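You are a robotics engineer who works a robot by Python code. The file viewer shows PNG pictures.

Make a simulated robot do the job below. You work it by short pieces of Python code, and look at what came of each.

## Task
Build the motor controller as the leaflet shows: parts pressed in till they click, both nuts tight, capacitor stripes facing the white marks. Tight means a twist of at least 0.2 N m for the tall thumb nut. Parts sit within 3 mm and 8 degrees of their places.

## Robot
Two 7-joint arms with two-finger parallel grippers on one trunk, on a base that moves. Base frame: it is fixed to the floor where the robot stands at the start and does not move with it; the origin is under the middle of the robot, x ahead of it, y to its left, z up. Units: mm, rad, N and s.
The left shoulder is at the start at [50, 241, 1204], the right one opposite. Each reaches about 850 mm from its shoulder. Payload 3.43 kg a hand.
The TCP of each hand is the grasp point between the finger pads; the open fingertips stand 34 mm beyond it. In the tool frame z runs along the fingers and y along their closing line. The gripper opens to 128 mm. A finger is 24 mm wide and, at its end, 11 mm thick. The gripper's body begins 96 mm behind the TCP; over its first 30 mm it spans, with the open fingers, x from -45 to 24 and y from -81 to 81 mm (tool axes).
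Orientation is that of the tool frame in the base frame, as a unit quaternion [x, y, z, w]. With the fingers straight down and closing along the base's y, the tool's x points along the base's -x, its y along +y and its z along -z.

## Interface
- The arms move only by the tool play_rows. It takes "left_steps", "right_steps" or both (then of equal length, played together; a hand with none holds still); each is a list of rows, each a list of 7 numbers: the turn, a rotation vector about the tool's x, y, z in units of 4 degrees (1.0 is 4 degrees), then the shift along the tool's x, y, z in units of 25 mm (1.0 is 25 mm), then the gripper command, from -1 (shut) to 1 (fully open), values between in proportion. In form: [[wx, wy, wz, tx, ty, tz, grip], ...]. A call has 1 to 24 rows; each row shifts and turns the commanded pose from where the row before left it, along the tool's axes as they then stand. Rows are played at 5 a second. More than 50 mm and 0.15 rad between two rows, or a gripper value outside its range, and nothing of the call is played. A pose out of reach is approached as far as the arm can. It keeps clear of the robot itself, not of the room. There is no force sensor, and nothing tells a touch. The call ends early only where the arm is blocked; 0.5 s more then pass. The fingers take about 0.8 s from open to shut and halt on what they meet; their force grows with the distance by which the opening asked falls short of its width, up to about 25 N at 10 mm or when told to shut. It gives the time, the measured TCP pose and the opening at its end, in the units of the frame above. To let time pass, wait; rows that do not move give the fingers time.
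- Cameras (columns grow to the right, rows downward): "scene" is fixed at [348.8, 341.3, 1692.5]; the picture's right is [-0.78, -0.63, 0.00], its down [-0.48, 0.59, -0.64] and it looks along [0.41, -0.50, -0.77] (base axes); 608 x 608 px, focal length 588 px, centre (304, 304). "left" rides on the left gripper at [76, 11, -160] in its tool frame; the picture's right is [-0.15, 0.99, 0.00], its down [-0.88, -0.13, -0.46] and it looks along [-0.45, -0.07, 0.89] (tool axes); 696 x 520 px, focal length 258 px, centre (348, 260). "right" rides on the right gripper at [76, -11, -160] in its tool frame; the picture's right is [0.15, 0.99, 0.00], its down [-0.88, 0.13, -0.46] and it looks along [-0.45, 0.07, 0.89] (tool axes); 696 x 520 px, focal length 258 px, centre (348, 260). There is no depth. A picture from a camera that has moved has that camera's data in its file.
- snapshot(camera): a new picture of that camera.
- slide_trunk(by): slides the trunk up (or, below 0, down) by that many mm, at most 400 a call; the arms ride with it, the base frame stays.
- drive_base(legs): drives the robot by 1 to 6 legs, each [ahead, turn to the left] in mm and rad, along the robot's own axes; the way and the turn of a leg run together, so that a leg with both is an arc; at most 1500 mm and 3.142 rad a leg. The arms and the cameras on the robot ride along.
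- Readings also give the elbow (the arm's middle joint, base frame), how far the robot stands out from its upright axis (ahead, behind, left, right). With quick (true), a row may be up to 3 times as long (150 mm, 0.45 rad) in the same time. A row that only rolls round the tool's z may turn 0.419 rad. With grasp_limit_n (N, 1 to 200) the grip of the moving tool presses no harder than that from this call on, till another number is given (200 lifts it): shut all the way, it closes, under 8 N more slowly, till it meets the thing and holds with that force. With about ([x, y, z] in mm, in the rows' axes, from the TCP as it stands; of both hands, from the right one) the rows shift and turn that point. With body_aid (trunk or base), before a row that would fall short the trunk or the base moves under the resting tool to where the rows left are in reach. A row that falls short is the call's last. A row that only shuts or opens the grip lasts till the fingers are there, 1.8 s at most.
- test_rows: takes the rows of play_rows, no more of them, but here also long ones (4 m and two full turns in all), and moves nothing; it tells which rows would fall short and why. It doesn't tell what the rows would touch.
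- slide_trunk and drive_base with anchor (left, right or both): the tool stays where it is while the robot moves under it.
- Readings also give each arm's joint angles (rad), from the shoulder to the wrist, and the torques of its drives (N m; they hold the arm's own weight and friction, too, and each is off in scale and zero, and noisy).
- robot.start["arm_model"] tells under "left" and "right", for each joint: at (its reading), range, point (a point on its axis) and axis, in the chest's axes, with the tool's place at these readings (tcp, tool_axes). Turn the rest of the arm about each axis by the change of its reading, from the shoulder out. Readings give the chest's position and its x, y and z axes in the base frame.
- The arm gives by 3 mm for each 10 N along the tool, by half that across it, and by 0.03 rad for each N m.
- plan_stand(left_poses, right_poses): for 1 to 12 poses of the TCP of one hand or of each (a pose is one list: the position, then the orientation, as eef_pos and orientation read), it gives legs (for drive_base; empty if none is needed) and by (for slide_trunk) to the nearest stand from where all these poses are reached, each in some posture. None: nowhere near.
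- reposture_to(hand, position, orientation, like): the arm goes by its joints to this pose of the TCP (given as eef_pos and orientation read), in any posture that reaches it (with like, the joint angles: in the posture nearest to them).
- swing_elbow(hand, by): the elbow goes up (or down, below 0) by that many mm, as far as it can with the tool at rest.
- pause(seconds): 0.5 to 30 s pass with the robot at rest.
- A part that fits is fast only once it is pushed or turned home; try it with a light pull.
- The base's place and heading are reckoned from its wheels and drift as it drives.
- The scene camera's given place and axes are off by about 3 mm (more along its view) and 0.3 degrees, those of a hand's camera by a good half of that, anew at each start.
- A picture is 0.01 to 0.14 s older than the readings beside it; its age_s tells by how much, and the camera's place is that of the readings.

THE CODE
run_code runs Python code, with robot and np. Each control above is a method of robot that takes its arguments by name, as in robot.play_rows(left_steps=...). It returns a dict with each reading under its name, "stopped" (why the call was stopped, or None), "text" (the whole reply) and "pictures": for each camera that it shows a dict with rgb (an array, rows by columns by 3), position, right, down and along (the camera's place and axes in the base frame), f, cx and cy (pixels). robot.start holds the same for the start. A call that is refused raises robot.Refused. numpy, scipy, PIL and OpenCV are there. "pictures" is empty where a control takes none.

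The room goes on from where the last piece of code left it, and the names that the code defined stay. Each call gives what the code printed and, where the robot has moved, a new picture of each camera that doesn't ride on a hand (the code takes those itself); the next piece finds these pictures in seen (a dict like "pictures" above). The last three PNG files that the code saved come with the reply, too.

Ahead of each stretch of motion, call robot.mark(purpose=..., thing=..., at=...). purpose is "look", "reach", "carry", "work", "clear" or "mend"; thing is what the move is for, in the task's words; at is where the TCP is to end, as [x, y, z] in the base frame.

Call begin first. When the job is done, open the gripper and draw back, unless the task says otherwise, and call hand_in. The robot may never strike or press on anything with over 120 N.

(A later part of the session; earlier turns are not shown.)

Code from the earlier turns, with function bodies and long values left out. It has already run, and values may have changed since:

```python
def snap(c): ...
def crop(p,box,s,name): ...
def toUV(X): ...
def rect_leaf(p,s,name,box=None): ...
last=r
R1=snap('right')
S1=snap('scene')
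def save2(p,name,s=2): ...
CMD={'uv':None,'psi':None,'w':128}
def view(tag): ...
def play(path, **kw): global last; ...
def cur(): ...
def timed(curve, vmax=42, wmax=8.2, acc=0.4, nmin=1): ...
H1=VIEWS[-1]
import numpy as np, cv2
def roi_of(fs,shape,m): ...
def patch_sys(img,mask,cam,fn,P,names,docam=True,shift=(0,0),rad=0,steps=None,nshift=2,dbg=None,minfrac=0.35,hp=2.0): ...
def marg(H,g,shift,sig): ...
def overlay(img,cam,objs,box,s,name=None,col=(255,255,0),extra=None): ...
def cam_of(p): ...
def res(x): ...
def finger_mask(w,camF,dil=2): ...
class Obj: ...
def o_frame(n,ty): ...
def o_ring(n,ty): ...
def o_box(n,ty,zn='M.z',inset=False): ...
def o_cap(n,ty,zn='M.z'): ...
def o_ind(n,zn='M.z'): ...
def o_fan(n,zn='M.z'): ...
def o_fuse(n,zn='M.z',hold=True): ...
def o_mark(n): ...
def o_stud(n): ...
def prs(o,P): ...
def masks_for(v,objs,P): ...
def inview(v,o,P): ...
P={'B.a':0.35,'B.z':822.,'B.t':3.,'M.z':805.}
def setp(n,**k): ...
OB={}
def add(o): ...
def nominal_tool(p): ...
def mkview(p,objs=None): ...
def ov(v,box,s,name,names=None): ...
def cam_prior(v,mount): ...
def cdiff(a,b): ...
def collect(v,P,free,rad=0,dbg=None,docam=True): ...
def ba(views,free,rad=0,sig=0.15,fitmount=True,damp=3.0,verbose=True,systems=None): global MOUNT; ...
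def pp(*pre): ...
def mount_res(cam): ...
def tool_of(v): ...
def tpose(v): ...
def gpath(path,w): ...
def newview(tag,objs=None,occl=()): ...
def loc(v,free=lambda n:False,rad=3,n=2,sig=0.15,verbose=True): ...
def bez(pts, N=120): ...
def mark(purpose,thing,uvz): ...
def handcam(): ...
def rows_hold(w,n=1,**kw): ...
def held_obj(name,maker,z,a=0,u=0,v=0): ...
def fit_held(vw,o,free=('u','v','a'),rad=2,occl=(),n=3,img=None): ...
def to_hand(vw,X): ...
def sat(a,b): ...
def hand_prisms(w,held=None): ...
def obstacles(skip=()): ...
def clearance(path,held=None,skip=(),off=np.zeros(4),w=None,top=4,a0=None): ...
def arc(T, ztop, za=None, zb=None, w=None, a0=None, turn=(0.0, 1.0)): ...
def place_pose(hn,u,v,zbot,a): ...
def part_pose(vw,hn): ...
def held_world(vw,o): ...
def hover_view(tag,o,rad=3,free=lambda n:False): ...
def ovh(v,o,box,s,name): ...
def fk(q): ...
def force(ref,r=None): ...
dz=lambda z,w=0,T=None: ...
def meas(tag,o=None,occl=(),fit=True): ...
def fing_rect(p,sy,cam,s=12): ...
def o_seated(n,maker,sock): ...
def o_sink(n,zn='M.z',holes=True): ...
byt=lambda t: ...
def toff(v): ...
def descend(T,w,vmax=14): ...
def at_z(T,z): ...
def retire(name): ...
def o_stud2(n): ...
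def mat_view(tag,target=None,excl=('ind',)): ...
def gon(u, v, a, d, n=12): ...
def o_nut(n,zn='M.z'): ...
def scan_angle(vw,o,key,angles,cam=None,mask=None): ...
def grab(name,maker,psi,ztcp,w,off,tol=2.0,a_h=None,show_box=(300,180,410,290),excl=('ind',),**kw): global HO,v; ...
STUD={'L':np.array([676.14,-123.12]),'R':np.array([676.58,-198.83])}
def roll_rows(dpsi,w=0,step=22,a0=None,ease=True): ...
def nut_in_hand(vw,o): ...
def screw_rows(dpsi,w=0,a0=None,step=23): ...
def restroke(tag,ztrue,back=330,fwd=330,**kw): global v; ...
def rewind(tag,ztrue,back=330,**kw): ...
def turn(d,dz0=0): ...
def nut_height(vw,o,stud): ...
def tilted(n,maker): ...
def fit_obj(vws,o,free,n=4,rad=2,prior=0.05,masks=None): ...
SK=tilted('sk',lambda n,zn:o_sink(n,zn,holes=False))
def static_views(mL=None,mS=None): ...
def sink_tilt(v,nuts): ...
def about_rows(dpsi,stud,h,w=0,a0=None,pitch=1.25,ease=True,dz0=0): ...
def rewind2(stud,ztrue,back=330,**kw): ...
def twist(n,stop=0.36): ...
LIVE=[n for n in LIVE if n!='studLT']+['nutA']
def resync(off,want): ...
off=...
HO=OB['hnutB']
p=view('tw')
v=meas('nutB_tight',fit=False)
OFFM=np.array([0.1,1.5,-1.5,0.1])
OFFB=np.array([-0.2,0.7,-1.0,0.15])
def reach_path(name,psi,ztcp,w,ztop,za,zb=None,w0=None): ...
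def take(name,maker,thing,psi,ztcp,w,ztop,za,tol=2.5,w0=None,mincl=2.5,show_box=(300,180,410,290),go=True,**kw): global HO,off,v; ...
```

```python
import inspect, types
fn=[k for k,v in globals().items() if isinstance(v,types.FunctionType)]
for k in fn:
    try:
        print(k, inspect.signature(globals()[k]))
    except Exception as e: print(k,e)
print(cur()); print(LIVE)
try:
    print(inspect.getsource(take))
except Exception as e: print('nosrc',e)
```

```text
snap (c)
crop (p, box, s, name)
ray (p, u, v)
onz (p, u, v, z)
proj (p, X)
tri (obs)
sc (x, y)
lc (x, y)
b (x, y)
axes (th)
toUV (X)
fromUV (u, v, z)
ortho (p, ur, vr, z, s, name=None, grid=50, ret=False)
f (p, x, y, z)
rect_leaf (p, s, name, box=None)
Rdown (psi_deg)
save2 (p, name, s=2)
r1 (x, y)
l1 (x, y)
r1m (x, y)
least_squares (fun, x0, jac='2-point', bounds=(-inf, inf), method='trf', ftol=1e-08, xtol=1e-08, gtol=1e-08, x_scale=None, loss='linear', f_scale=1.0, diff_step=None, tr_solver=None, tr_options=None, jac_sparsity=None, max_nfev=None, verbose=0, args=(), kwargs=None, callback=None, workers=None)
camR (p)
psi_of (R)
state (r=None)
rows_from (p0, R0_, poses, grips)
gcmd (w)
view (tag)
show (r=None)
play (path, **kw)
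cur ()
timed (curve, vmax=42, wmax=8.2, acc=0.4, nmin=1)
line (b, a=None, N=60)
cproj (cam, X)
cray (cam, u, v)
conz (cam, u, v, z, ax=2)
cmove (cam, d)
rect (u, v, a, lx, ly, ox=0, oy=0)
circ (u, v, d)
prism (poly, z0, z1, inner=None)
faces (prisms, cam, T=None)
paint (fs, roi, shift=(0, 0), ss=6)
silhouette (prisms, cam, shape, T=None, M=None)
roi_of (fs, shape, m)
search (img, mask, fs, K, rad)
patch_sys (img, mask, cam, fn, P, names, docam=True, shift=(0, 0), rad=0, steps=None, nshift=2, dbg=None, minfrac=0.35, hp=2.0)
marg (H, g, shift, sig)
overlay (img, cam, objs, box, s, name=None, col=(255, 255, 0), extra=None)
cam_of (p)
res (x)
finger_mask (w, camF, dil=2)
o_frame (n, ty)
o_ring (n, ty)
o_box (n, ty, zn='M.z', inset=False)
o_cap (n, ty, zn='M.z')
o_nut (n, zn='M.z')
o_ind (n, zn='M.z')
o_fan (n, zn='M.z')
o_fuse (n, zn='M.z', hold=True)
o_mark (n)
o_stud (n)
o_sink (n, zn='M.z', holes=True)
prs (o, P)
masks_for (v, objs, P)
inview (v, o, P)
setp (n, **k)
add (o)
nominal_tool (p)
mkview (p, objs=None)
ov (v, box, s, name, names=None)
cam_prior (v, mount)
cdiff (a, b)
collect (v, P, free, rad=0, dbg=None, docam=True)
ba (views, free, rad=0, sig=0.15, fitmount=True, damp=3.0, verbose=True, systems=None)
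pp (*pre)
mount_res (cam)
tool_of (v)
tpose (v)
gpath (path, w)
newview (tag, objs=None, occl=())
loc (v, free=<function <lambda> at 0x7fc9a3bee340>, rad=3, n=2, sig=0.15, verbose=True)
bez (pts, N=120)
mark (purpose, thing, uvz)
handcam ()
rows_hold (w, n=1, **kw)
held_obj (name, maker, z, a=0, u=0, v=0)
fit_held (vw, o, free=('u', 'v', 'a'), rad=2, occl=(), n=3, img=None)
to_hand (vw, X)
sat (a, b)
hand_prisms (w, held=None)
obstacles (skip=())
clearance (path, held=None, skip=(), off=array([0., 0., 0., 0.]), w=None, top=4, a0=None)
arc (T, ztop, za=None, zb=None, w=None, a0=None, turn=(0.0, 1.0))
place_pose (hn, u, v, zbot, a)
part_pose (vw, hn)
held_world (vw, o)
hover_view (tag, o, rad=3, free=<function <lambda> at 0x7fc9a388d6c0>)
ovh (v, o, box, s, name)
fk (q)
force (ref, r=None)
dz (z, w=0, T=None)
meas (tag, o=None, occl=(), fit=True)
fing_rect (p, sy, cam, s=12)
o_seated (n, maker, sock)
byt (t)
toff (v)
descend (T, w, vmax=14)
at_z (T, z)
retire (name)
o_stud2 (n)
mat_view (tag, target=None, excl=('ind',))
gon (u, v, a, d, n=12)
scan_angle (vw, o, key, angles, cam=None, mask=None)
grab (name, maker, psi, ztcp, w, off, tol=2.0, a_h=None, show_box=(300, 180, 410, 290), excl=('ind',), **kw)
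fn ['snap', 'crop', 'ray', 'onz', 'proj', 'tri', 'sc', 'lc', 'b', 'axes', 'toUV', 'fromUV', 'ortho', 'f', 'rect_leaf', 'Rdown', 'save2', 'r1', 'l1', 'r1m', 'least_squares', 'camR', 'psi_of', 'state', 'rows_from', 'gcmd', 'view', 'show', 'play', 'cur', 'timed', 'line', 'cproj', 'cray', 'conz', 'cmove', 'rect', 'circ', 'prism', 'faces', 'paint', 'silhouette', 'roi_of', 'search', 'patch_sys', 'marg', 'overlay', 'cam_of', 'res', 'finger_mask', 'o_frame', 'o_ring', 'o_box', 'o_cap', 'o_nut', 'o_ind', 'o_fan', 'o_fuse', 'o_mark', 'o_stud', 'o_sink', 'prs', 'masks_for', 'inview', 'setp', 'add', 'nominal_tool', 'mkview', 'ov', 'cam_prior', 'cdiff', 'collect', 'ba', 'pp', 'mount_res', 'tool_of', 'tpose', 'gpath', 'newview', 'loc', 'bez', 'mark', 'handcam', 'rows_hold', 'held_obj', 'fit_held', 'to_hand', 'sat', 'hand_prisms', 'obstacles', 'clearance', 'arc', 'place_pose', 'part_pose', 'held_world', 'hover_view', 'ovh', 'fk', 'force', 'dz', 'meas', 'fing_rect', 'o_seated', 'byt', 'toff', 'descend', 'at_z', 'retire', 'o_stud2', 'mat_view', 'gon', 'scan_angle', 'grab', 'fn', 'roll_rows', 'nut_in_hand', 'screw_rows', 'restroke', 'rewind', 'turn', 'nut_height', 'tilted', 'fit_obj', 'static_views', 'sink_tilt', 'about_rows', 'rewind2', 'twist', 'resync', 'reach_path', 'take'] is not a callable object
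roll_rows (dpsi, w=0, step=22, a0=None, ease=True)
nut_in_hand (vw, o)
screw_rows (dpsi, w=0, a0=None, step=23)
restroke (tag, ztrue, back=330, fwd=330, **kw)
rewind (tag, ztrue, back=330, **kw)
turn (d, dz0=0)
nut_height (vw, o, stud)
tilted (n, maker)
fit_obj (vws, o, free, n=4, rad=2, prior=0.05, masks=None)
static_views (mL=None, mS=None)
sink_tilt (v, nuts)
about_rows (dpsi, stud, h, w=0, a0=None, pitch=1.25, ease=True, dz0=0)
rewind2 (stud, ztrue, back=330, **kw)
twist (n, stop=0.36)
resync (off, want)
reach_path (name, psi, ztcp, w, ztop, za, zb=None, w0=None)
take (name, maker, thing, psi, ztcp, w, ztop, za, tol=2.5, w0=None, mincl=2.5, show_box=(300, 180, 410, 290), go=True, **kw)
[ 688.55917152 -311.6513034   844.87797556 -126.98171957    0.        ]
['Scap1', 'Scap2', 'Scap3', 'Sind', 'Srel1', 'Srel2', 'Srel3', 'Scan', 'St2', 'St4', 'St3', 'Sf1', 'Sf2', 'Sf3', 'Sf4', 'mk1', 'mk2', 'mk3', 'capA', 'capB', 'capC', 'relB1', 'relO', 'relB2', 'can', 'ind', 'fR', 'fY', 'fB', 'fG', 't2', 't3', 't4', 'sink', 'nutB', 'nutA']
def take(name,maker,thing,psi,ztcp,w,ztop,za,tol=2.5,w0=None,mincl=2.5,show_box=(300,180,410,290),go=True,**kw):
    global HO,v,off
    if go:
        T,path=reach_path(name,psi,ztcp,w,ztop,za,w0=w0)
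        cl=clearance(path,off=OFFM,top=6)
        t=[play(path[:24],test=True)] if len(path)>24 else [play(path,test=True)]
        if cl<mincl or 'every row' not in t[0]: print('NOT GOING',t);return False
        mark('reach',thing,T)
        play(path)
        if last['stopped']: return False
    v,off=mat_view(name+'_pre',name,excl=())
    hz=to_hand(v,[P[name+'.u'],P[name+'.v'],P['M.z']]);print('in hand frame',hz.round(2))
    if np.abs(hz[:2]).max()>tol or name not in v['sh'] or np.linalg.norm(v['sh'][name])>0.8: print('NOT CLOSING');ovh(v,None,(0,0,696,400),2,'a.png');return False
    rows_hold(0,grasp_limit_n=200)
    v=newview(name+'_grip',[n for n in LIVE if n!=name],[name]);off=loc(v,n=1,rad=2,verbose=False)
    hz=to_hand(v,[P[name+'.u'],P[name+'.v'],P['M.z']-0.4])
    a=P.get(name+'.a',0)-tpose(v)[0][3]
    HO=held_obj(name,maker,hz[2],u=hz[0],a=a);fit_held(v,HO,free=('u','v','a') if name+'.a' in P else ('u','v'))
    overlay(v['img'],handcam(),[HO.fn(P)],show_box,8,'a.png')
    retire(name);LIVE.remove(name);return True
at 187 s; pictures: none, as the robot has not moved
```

```python
pp('sink','hfan','fan','hgt','B.','M.')
print({k:round(P[k],2) for k in P if k.startswith('sink') or k.startswith('fan') or k.startswith('hfan')})
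P['hfan.a']-=180
print(P['hfan.a'])
zseat=P['sink.z']+P['sink.h'] if 'sink.z' in P else None
print(zseat)
print(OB['sink'].fn(P)[0][1:3] if isinstance(OB['sink'].fn(P),list) else 'tilt')
import dis
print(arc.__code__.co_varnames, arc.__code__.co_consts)
p=snap('right');save2(p,'a.png')
```

```text
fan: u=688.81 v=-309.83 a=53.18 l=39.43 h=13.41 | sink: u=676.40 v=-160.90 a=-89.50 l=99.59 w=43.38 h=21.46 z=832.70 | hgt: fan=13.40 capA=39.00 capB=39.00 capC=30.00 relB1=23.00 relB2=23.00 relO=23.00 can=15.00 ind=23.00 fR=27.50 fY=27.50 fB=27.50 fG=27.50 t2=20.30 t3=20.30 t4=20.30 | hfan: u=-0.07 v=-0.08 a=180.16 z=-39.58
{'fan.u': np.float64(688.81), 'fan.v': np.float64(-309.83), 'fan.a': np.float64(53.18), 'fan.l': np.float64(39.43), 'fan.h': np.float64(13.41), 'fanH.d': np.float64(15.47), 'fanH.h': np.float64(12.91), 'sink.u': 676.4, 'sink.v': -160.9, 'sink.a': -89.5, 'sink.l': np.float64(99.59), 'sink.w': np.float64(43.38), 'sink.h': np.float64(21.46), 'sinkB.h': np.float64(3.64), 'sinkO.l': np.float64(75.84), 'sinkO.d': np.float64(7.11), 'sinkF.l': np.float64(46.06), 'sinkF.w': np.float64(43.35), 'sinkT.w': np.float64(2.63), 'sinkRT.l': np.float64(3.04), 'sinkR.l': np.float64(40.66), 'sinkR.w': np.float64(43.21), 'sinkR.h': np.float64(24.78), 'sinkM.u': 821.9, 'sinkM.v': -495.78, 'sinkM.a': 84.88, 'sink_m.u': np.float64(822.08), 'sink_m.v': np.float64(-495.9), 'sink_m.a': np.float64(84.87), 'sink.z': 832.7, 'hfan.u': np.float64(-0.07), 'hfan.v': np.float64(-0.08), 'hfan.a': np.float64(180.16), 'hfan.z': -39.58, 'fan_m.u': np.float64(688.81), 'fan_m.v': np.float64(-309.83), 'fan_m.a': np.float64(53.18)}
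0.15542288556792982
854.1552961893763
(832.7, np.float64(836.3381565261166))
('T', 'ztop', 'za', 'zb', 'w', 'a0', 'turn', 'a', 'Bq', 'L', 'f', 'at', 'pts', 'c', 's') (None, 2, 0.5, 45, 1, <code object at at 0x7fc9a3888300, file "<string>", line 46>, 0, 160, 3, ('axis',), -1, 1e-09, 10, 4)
at 187 s; pictures: a.png
```

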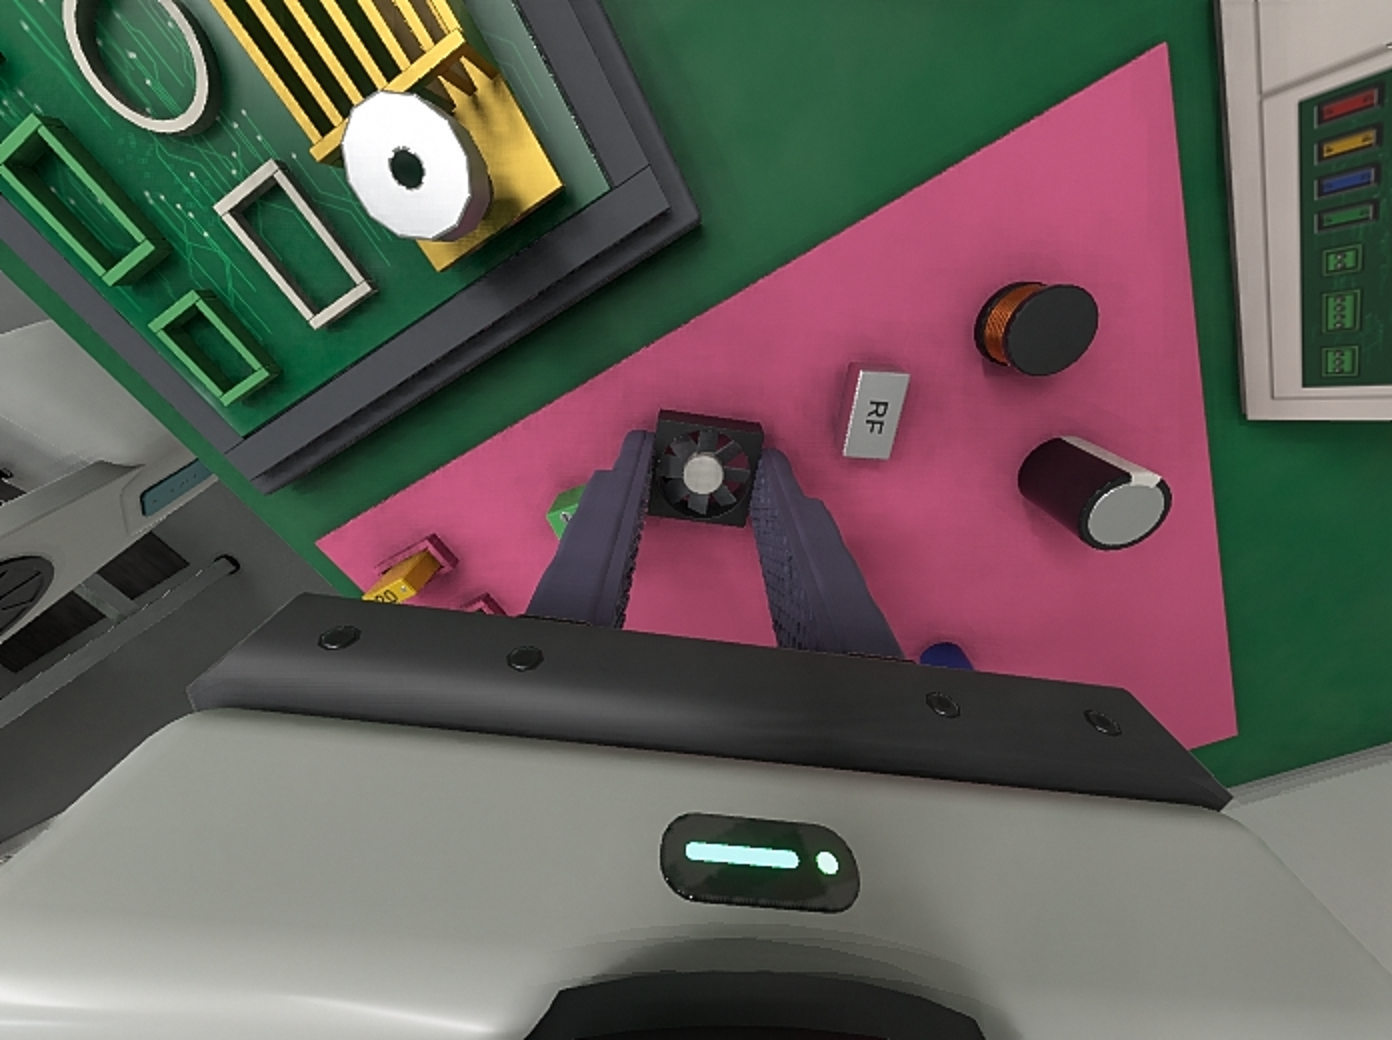

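```python
Tseat=np.r_[place_pose('hfan',676.4,-160.9,854.2,-89.5)[:4]-OFFB,0]
print(Tseat)
T=dz(8.5)
c=arc(T,926,za=872,zb=916,w=0)
path=gpath(timed(c,vmax=36),0);path.append(path[-1].copy())
print(np.array(path).round(1))
print(clearance(path,held=HO,off=OFFB,w=39.2,top=6))
print(play(path,test=True))
```

```text
[ 676.67798306 -161.66728818  894.77899849  -89.80542289    0.        ]
[[ 688.6 -311.7  858.9 -127.     0. ]
 [ 688.5 -311.1  887.1 -124.1    0. ]
 [ 687.7 -301.4  920.3 -117.5    0. ]
 [ 685.1 -268.1  926.  -110.8    0. ]
 [ 682.3 -233.   926.  -104.2    0. ]
 [ 679.6 -198.   926.   -97.6    0. ]
 [ 677.3 -169.7  924.4  -92.2    0. ]
 [ 676.7 -161.7  910.7  -89.8    0. ]
 [ 676.7 -161.7  903.3  -89.8    0. ]
 [ 676.7 -161.7  903.3  -89.8    0. ]]
clear [('nutA', (4.8, 'held', 8)), ('sink', (5.3, 'held', 9)), ('nutB', (5.5, 'held', 8)), ('t4', (14.7, 'finger', 0)), ('can', (18.8, 'finger', 0)), ('jig', (51.9, 'finger', 0))]
4.8
every row is in reach
at 187 s; pictures: scene
```

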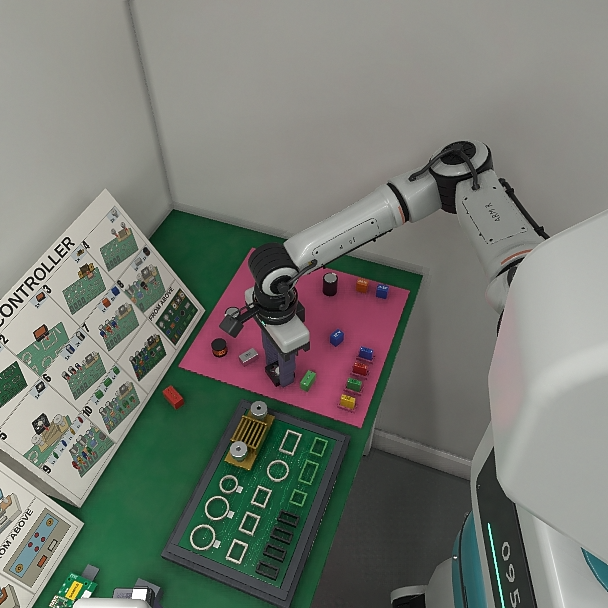

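```python
mark('carry','fan',Tseat)
play(path)
v,off=hover_view('fan_hover',HO)
fit_held(v,HO,occl=('sink','nutA','nutB'))
print(part_pose(v,'hfan').round(2))
ovh(v,HO,(230,120,470,300),5,'a.png');crop(v['p'],(230,120,470,300),5,'b.png')
ref=last
```

```text
t 188.9 tcp [ 676.3 -160.   901.8] psi -89.93 tilt [-0.3   0.21] w 38.9 elbow [ 545. -430. 1128.] chest z 1201.2 stop None
   q [1.016, 1.121, -1.122, 2.002, -1.801, 1.611, -0.398] tau [11.25, 4.59, 6.28, 0.62, -0.01, -0.29, -0.04]
fan_hover 14 med 0.05 {'nutB': 1.0} [ 0.1 -0.4  0.7 -1.6  0.9  5.4]
mount [-2.22 -2.45  2.96  1.33  0.04  1.07] 
tool [ 675.86 -160.35  901.99  -89.69] tilt [-0.24  0.27] minus cmd [-0.82  1.32 -1.29  0.11]
held hfan {'u': np.float64(-0.15), 'v': np.float64(0.0), 'z': -39.58, 'a': np.float64(0.17)} sd [0.04 0.04 0.36] noise 11.5
[ 675.69 -160.01  862.41  -89.52]
at 189 s; pictures: scene, a.png, b.png
```

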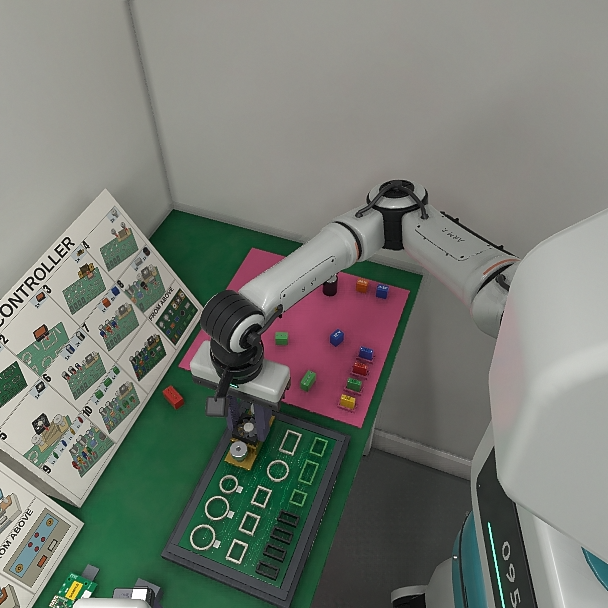

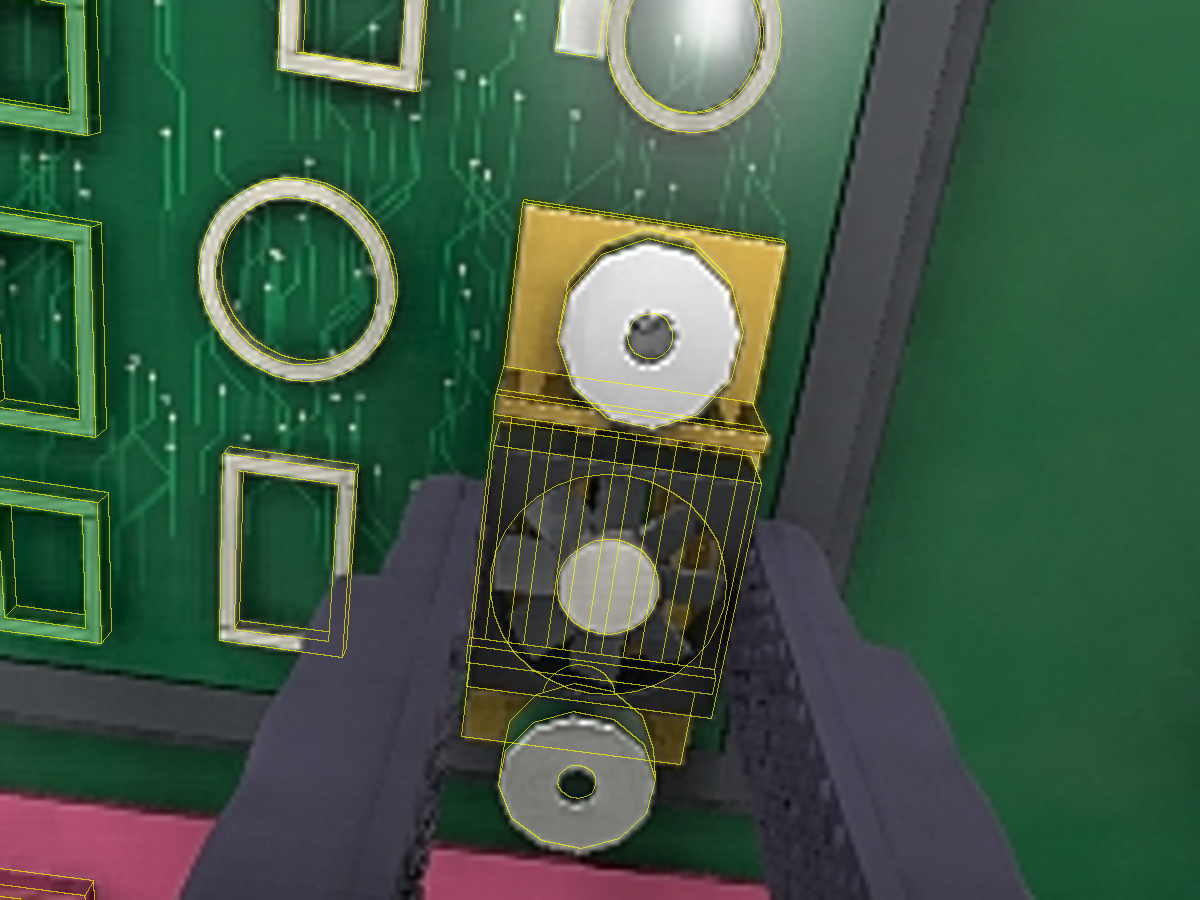

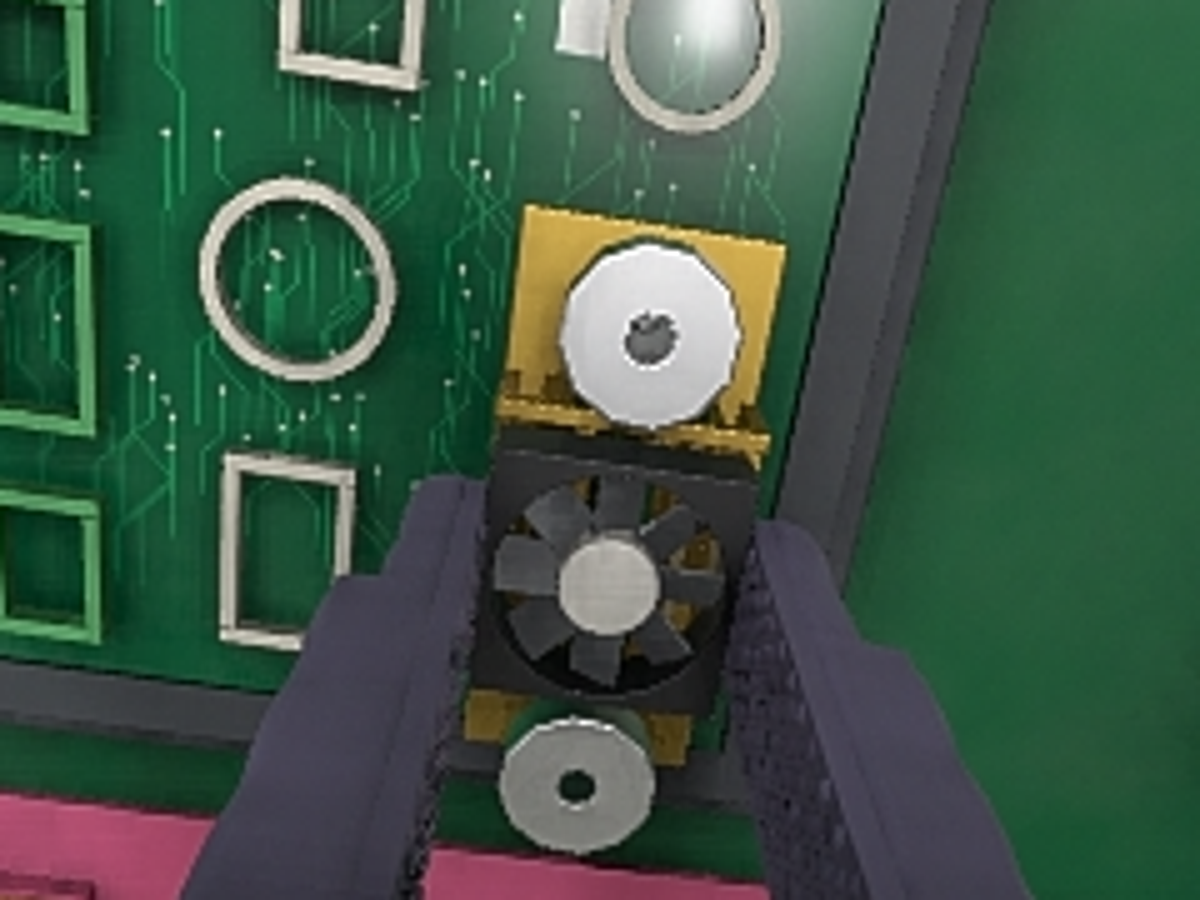

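```python
print({k:np.round(x,2) for k,x in v['sh'].items() if k in('sink','nutA','nutB')})
pp_=part_pose(v,'hfan');d=np.array([676.4,-160.9,854.2,-89.5])-pp_
c0=cur();Tseat=c0.copy();Tseat[:4]+=d;print(d.round(2),Tseat.round(2))
path=[dz(7),dz(5.2),dz(3),dz(0.5),dz(-1)]
play(path)
force(ref)
v=meas('fan_seat',occl=('sink','nutA','nutB'))
ovh(v,HO,(270,160,430,290),7,'a.png');crop(v['p'],(270,160,430,290),7,'b.png')
```

```text
{'nutB': array([-0.11,  1.06])}
[ 0.71 -0.89 -8.21  0.02] [ 677.38 -162.56  895.06  -89.78    0.  ]
t 190.2 tcp [ 676.4 -160.9  894.2] psi -89.45 tilt [ 0.07 -0.09] w 38.9 elbow [ 544. -429. 1126.] chest z 1201.3 stop None
   q [1.002, 1.115, -1.133, 1.995, -1.824, 1.597, -0.408] tau [10.79, 3.61, 6.26, 0.26, -0.12, -0.35, -0.06]
force on part (U,V,Z) [ 0.7  0.6 -1.3] torque [-0.09  0.04  0.02]
fan_seat 14 med 0.06 {'nutB': 1.1} [ 0.1 -0.1  0.5 -0.8  0.4  3.6]
mount [-2.22 -2.45  2.96  1.33  0.04  1.07] 
tool [ 676.64 -161.13  893.75  -89.24] tilt [ 0.07 -0.11] minus cmd [-0.74  1.43 -0.31  0.55]
held hfan {'u': np.float64(-0.09), 'v': np.float64(-0.01), 'z': -39.58, 'a': np.float64(0.17)} sd [0.04 0.04] noise 13.0
  part [ 676.68 -161.11  854.17  -89.07]
at 190 s; pictures: scene, a.png, b.png
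```

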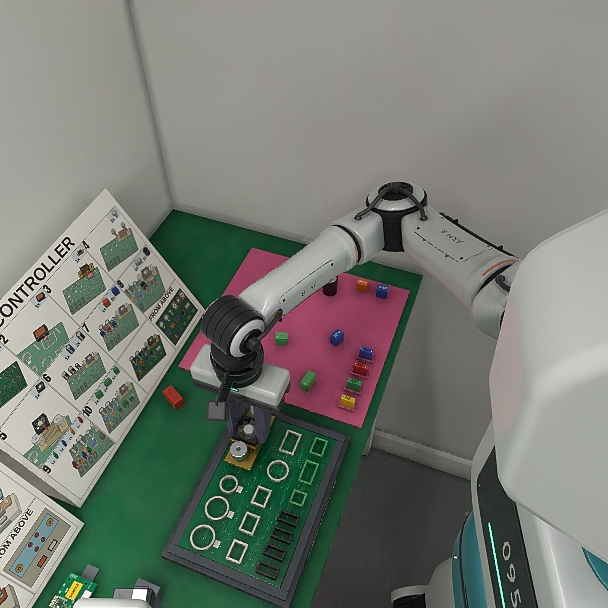

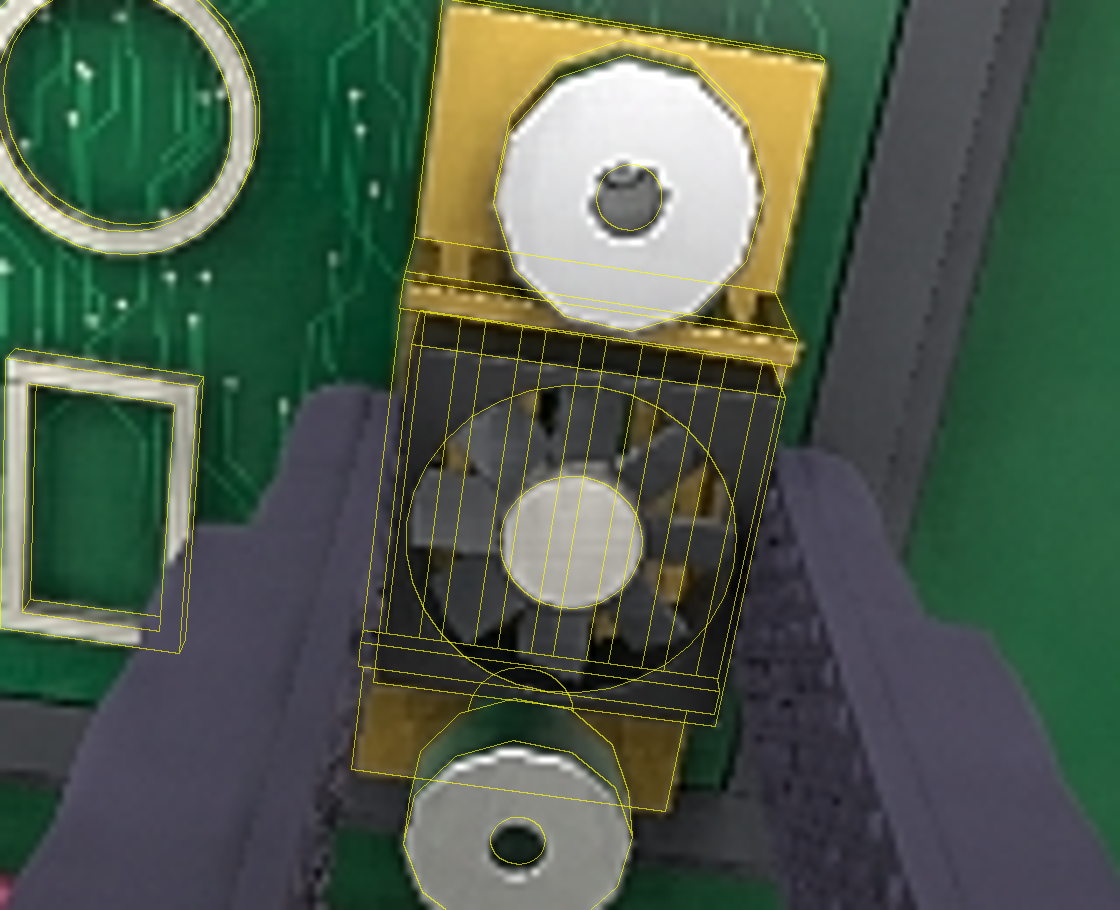

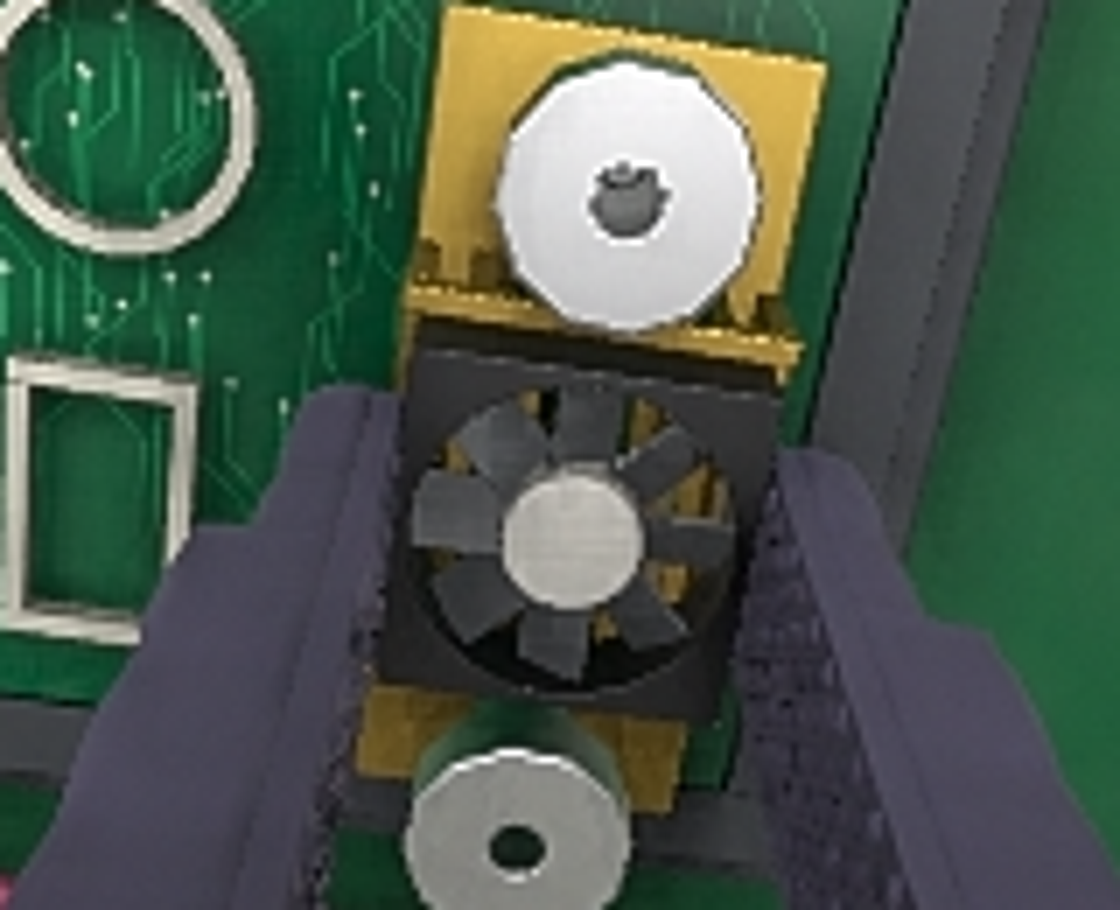

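```python
mark('work','fan',Tseat)
play([dz(-3.5),dz(-6.5),dz(-9),dz(-9)])
force(ref)
v=meas('fan_press',occl=('sink','nutA','nutB'))
crop(v['p'],(270,160,430,290),7,'b.png')
```

```text
t 191.1 tcp [ 676.3 -160.9  894.1] psi -89.45 tilt [ 0.23 -0.12] w 38.9 elbow [ 542. -430. 1128.] chest z 1203.1 stop None
   q [1.0, 1.112, -1.131, 1.99, -1.826, 1.595, -0.412] tau [3.86, 1.71, -0.2, -0.81, -0.25, -1.22, -0.11]
force on part (U,V,Z) [  2.1   3.8 -24.7] torque [-0.12 -0.07  0.08]
fan_press 14 med 0.05 {'nutB': 1.1} [ 0.2 -0.1  0.5 -0.3  0.6  3.6]
mount [-2.22 -2.45  2.96  1.33  0.04  1.07] 
tool [ 676.64 -161.09  893.7   -89.24] tilt [ 0.13 -0.12] minus cmd [-0.74  1.47  7.63  0.54]
held hfan {'u': np.float64(-0.07), 'v': np.float64(-0.02), 'z': -39.58, 'a': np.float64(0.17)} sd [0.04 0.04] noise 12.6
  part [ 676.71 -161.11  854.12  -89.07]
at 191 s; pictures: scene, b.png
```

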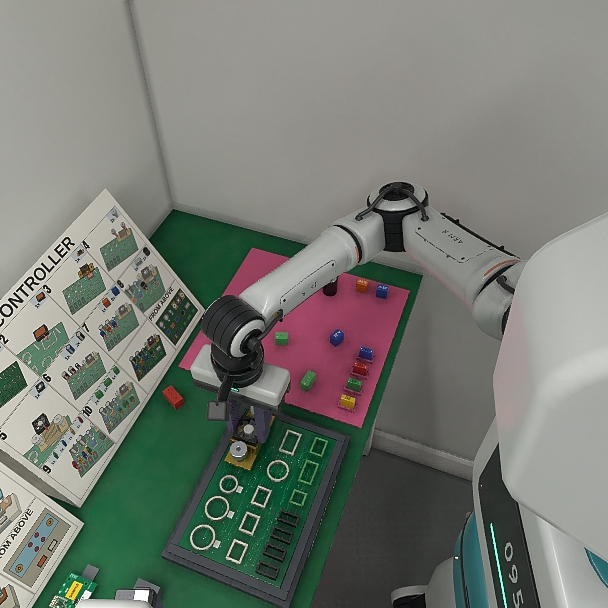

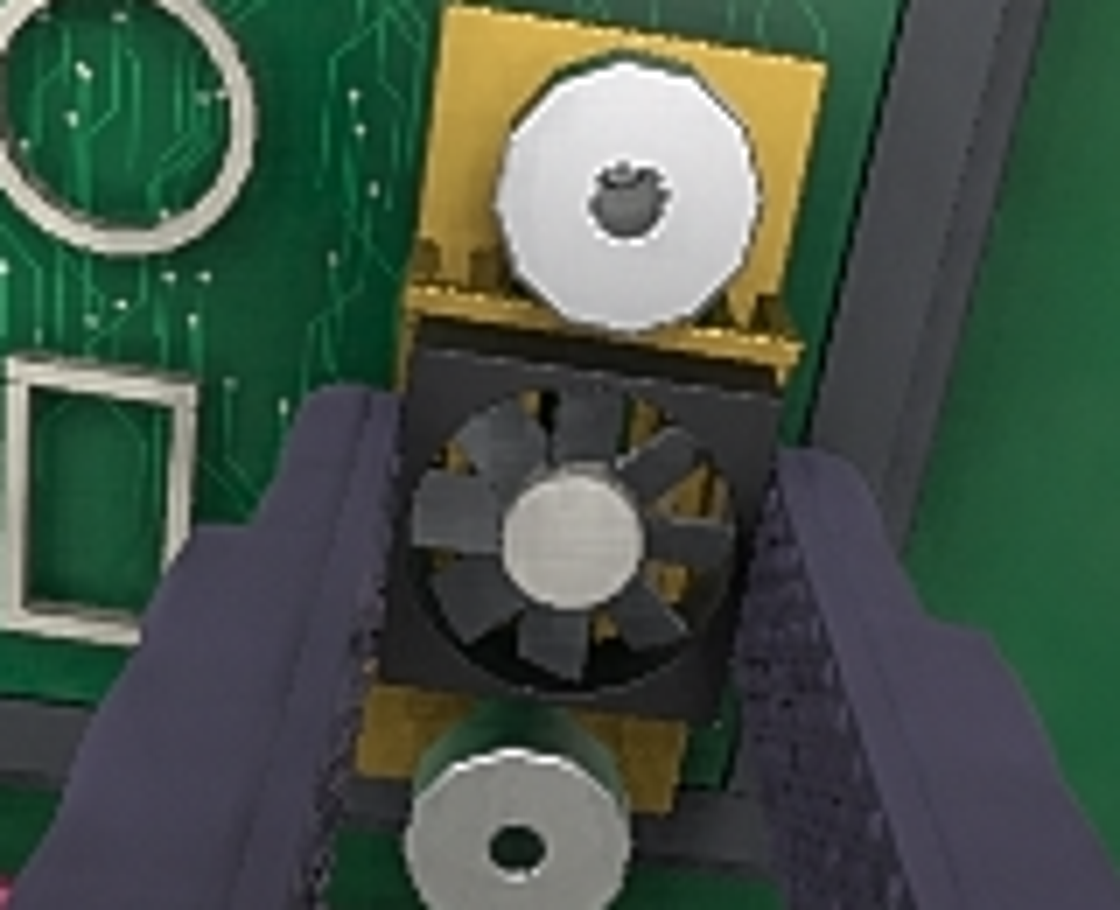

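```python
play([dz(-4.5),dz(0),dz(2.5),dz(2.5)])
force(ref)
v=meas('fan_pull',occl=('sink','nutA','nutB'))
crop(v['p'],(270,160,430,290),7,'b.png')
```

```text
t 192.0 tcp [ 676.4 -160.8  894.2] psi -89.45 tilt [ 0.07 -0.09] w 38.9 elbow [ 539. -431. 1127.] chest z 1201.7 stop None
   q [1.002, 1.115, -1.131, 1.997, -1.822, 1.599, -0.407] tau [13.53, 5.27, 8.58, 0.57, -0.01, -0.12, -0.07]
force on part (U,V,Z) [ 0.3 -1.   7.4] torque [0.06 0.11 0.02]
fan_pull 14 med 0.05 {'nutB': 1.1} [ 0.1 -0.2  0.5 -0.5  0.4  3.7]
mount [-2.22 -2.45  2.96  1.33  0.04  1.06] 
tool [ 676.68 -161.09  893.76  -89.23] tilt [ 0.03 -0.12] minus cmd [-0.7   1.47 -3.81  0.56]
held hfan {'u': np.float64(-0.06), 'v': np.float64(-0.02), 'z': -39.58, 'a': np.float64(0.17)} sd [0.04 0.04] noise 12.5
  part [ 676.68 -161.11  854.18  -89.06]
at 192 s; pictures: scene, b.png
```

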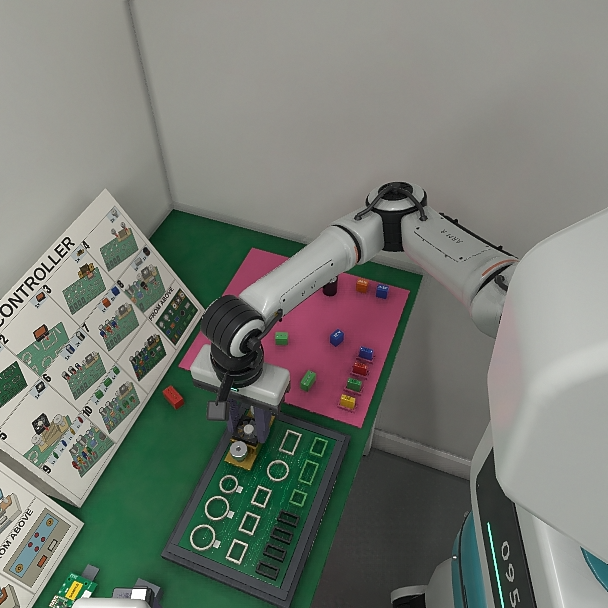

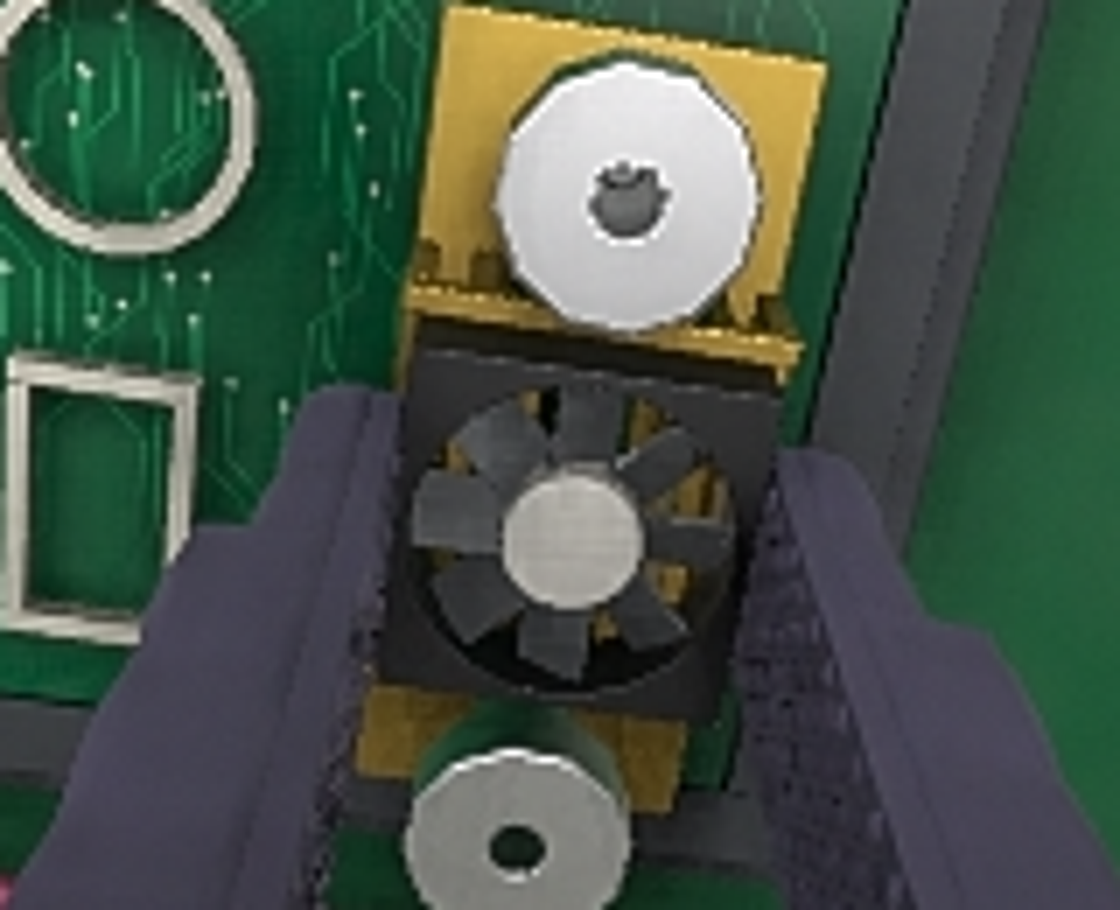

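```python
print([ (k,np.shape(globals()[k])) for k in 'ABC'])
for k in ['R1','L1','S1','W1','H1','S0','L0','R0']:
    p_=globals()[k];print(k,p_['rgb'].shape,np.round(toUV(p_['position']),0))
save2(R1,'a.png');save2(H1,'b.png')
```

```text
[('A', (3,)), ('B', (3,)), ('C', (3,))]
R1 (520, 696, 3) [ 495. -107. 1257.]
L1 (520, 696, 3) [ 486.  219. 1312.]
S1 (608, 608, 3) [ 437.  217. 1692.]
W1 (520, 696, 3) [ 512. -240. 1158.]
H1 (520, 696, 3) [ 544. -442. 1064.]
S0 (608, 608, 3) [ 437.  217. 1692.]
L0 (520, 696, 3) [ 370.    2. 1314.]
R0 (520, 696, 3) [ 177. -261. 1258.]
at 192 s; pictures: a.png, b.png
```

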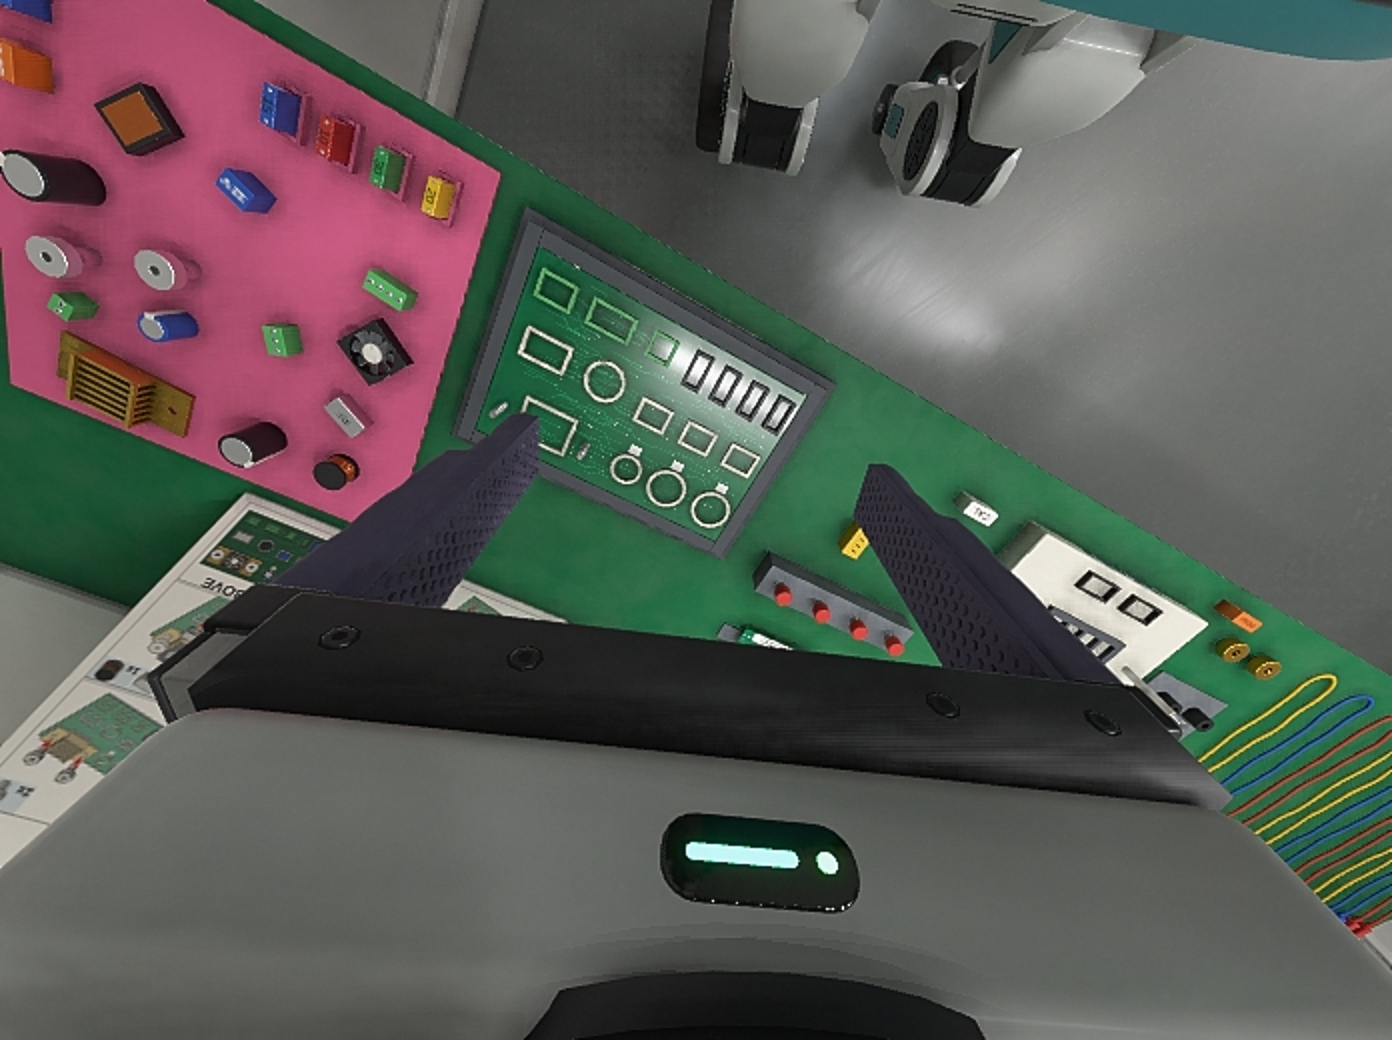

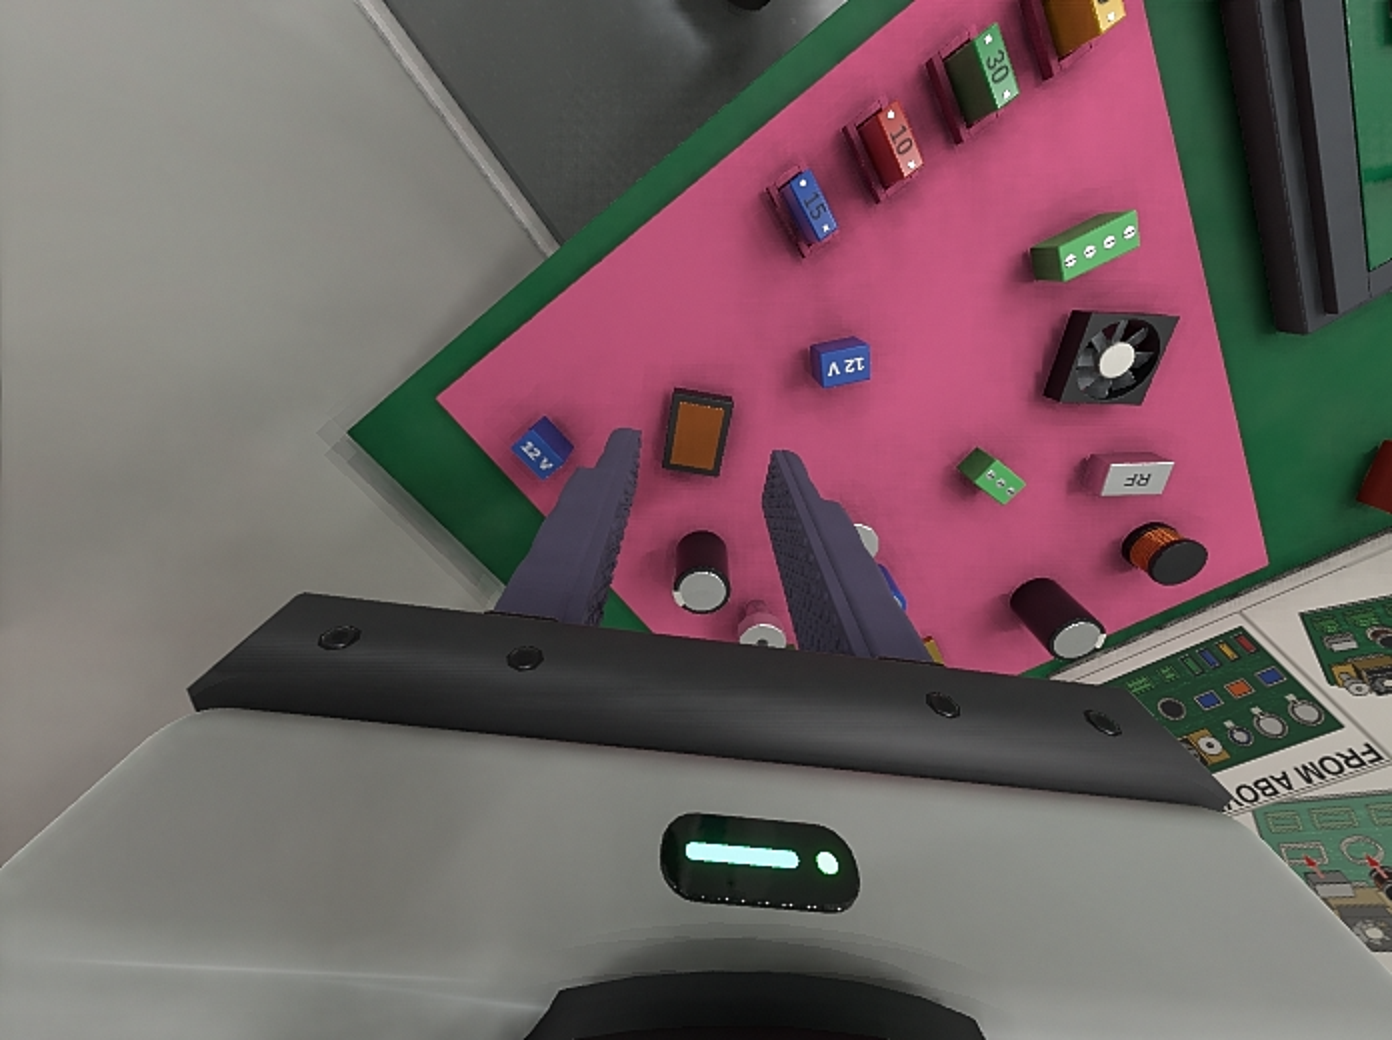

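```python
rect_leaf(S1,3,'a.png')
```

```text
416.3307969256703 298.23065802423736
at 192 s; pictures: a.png
```

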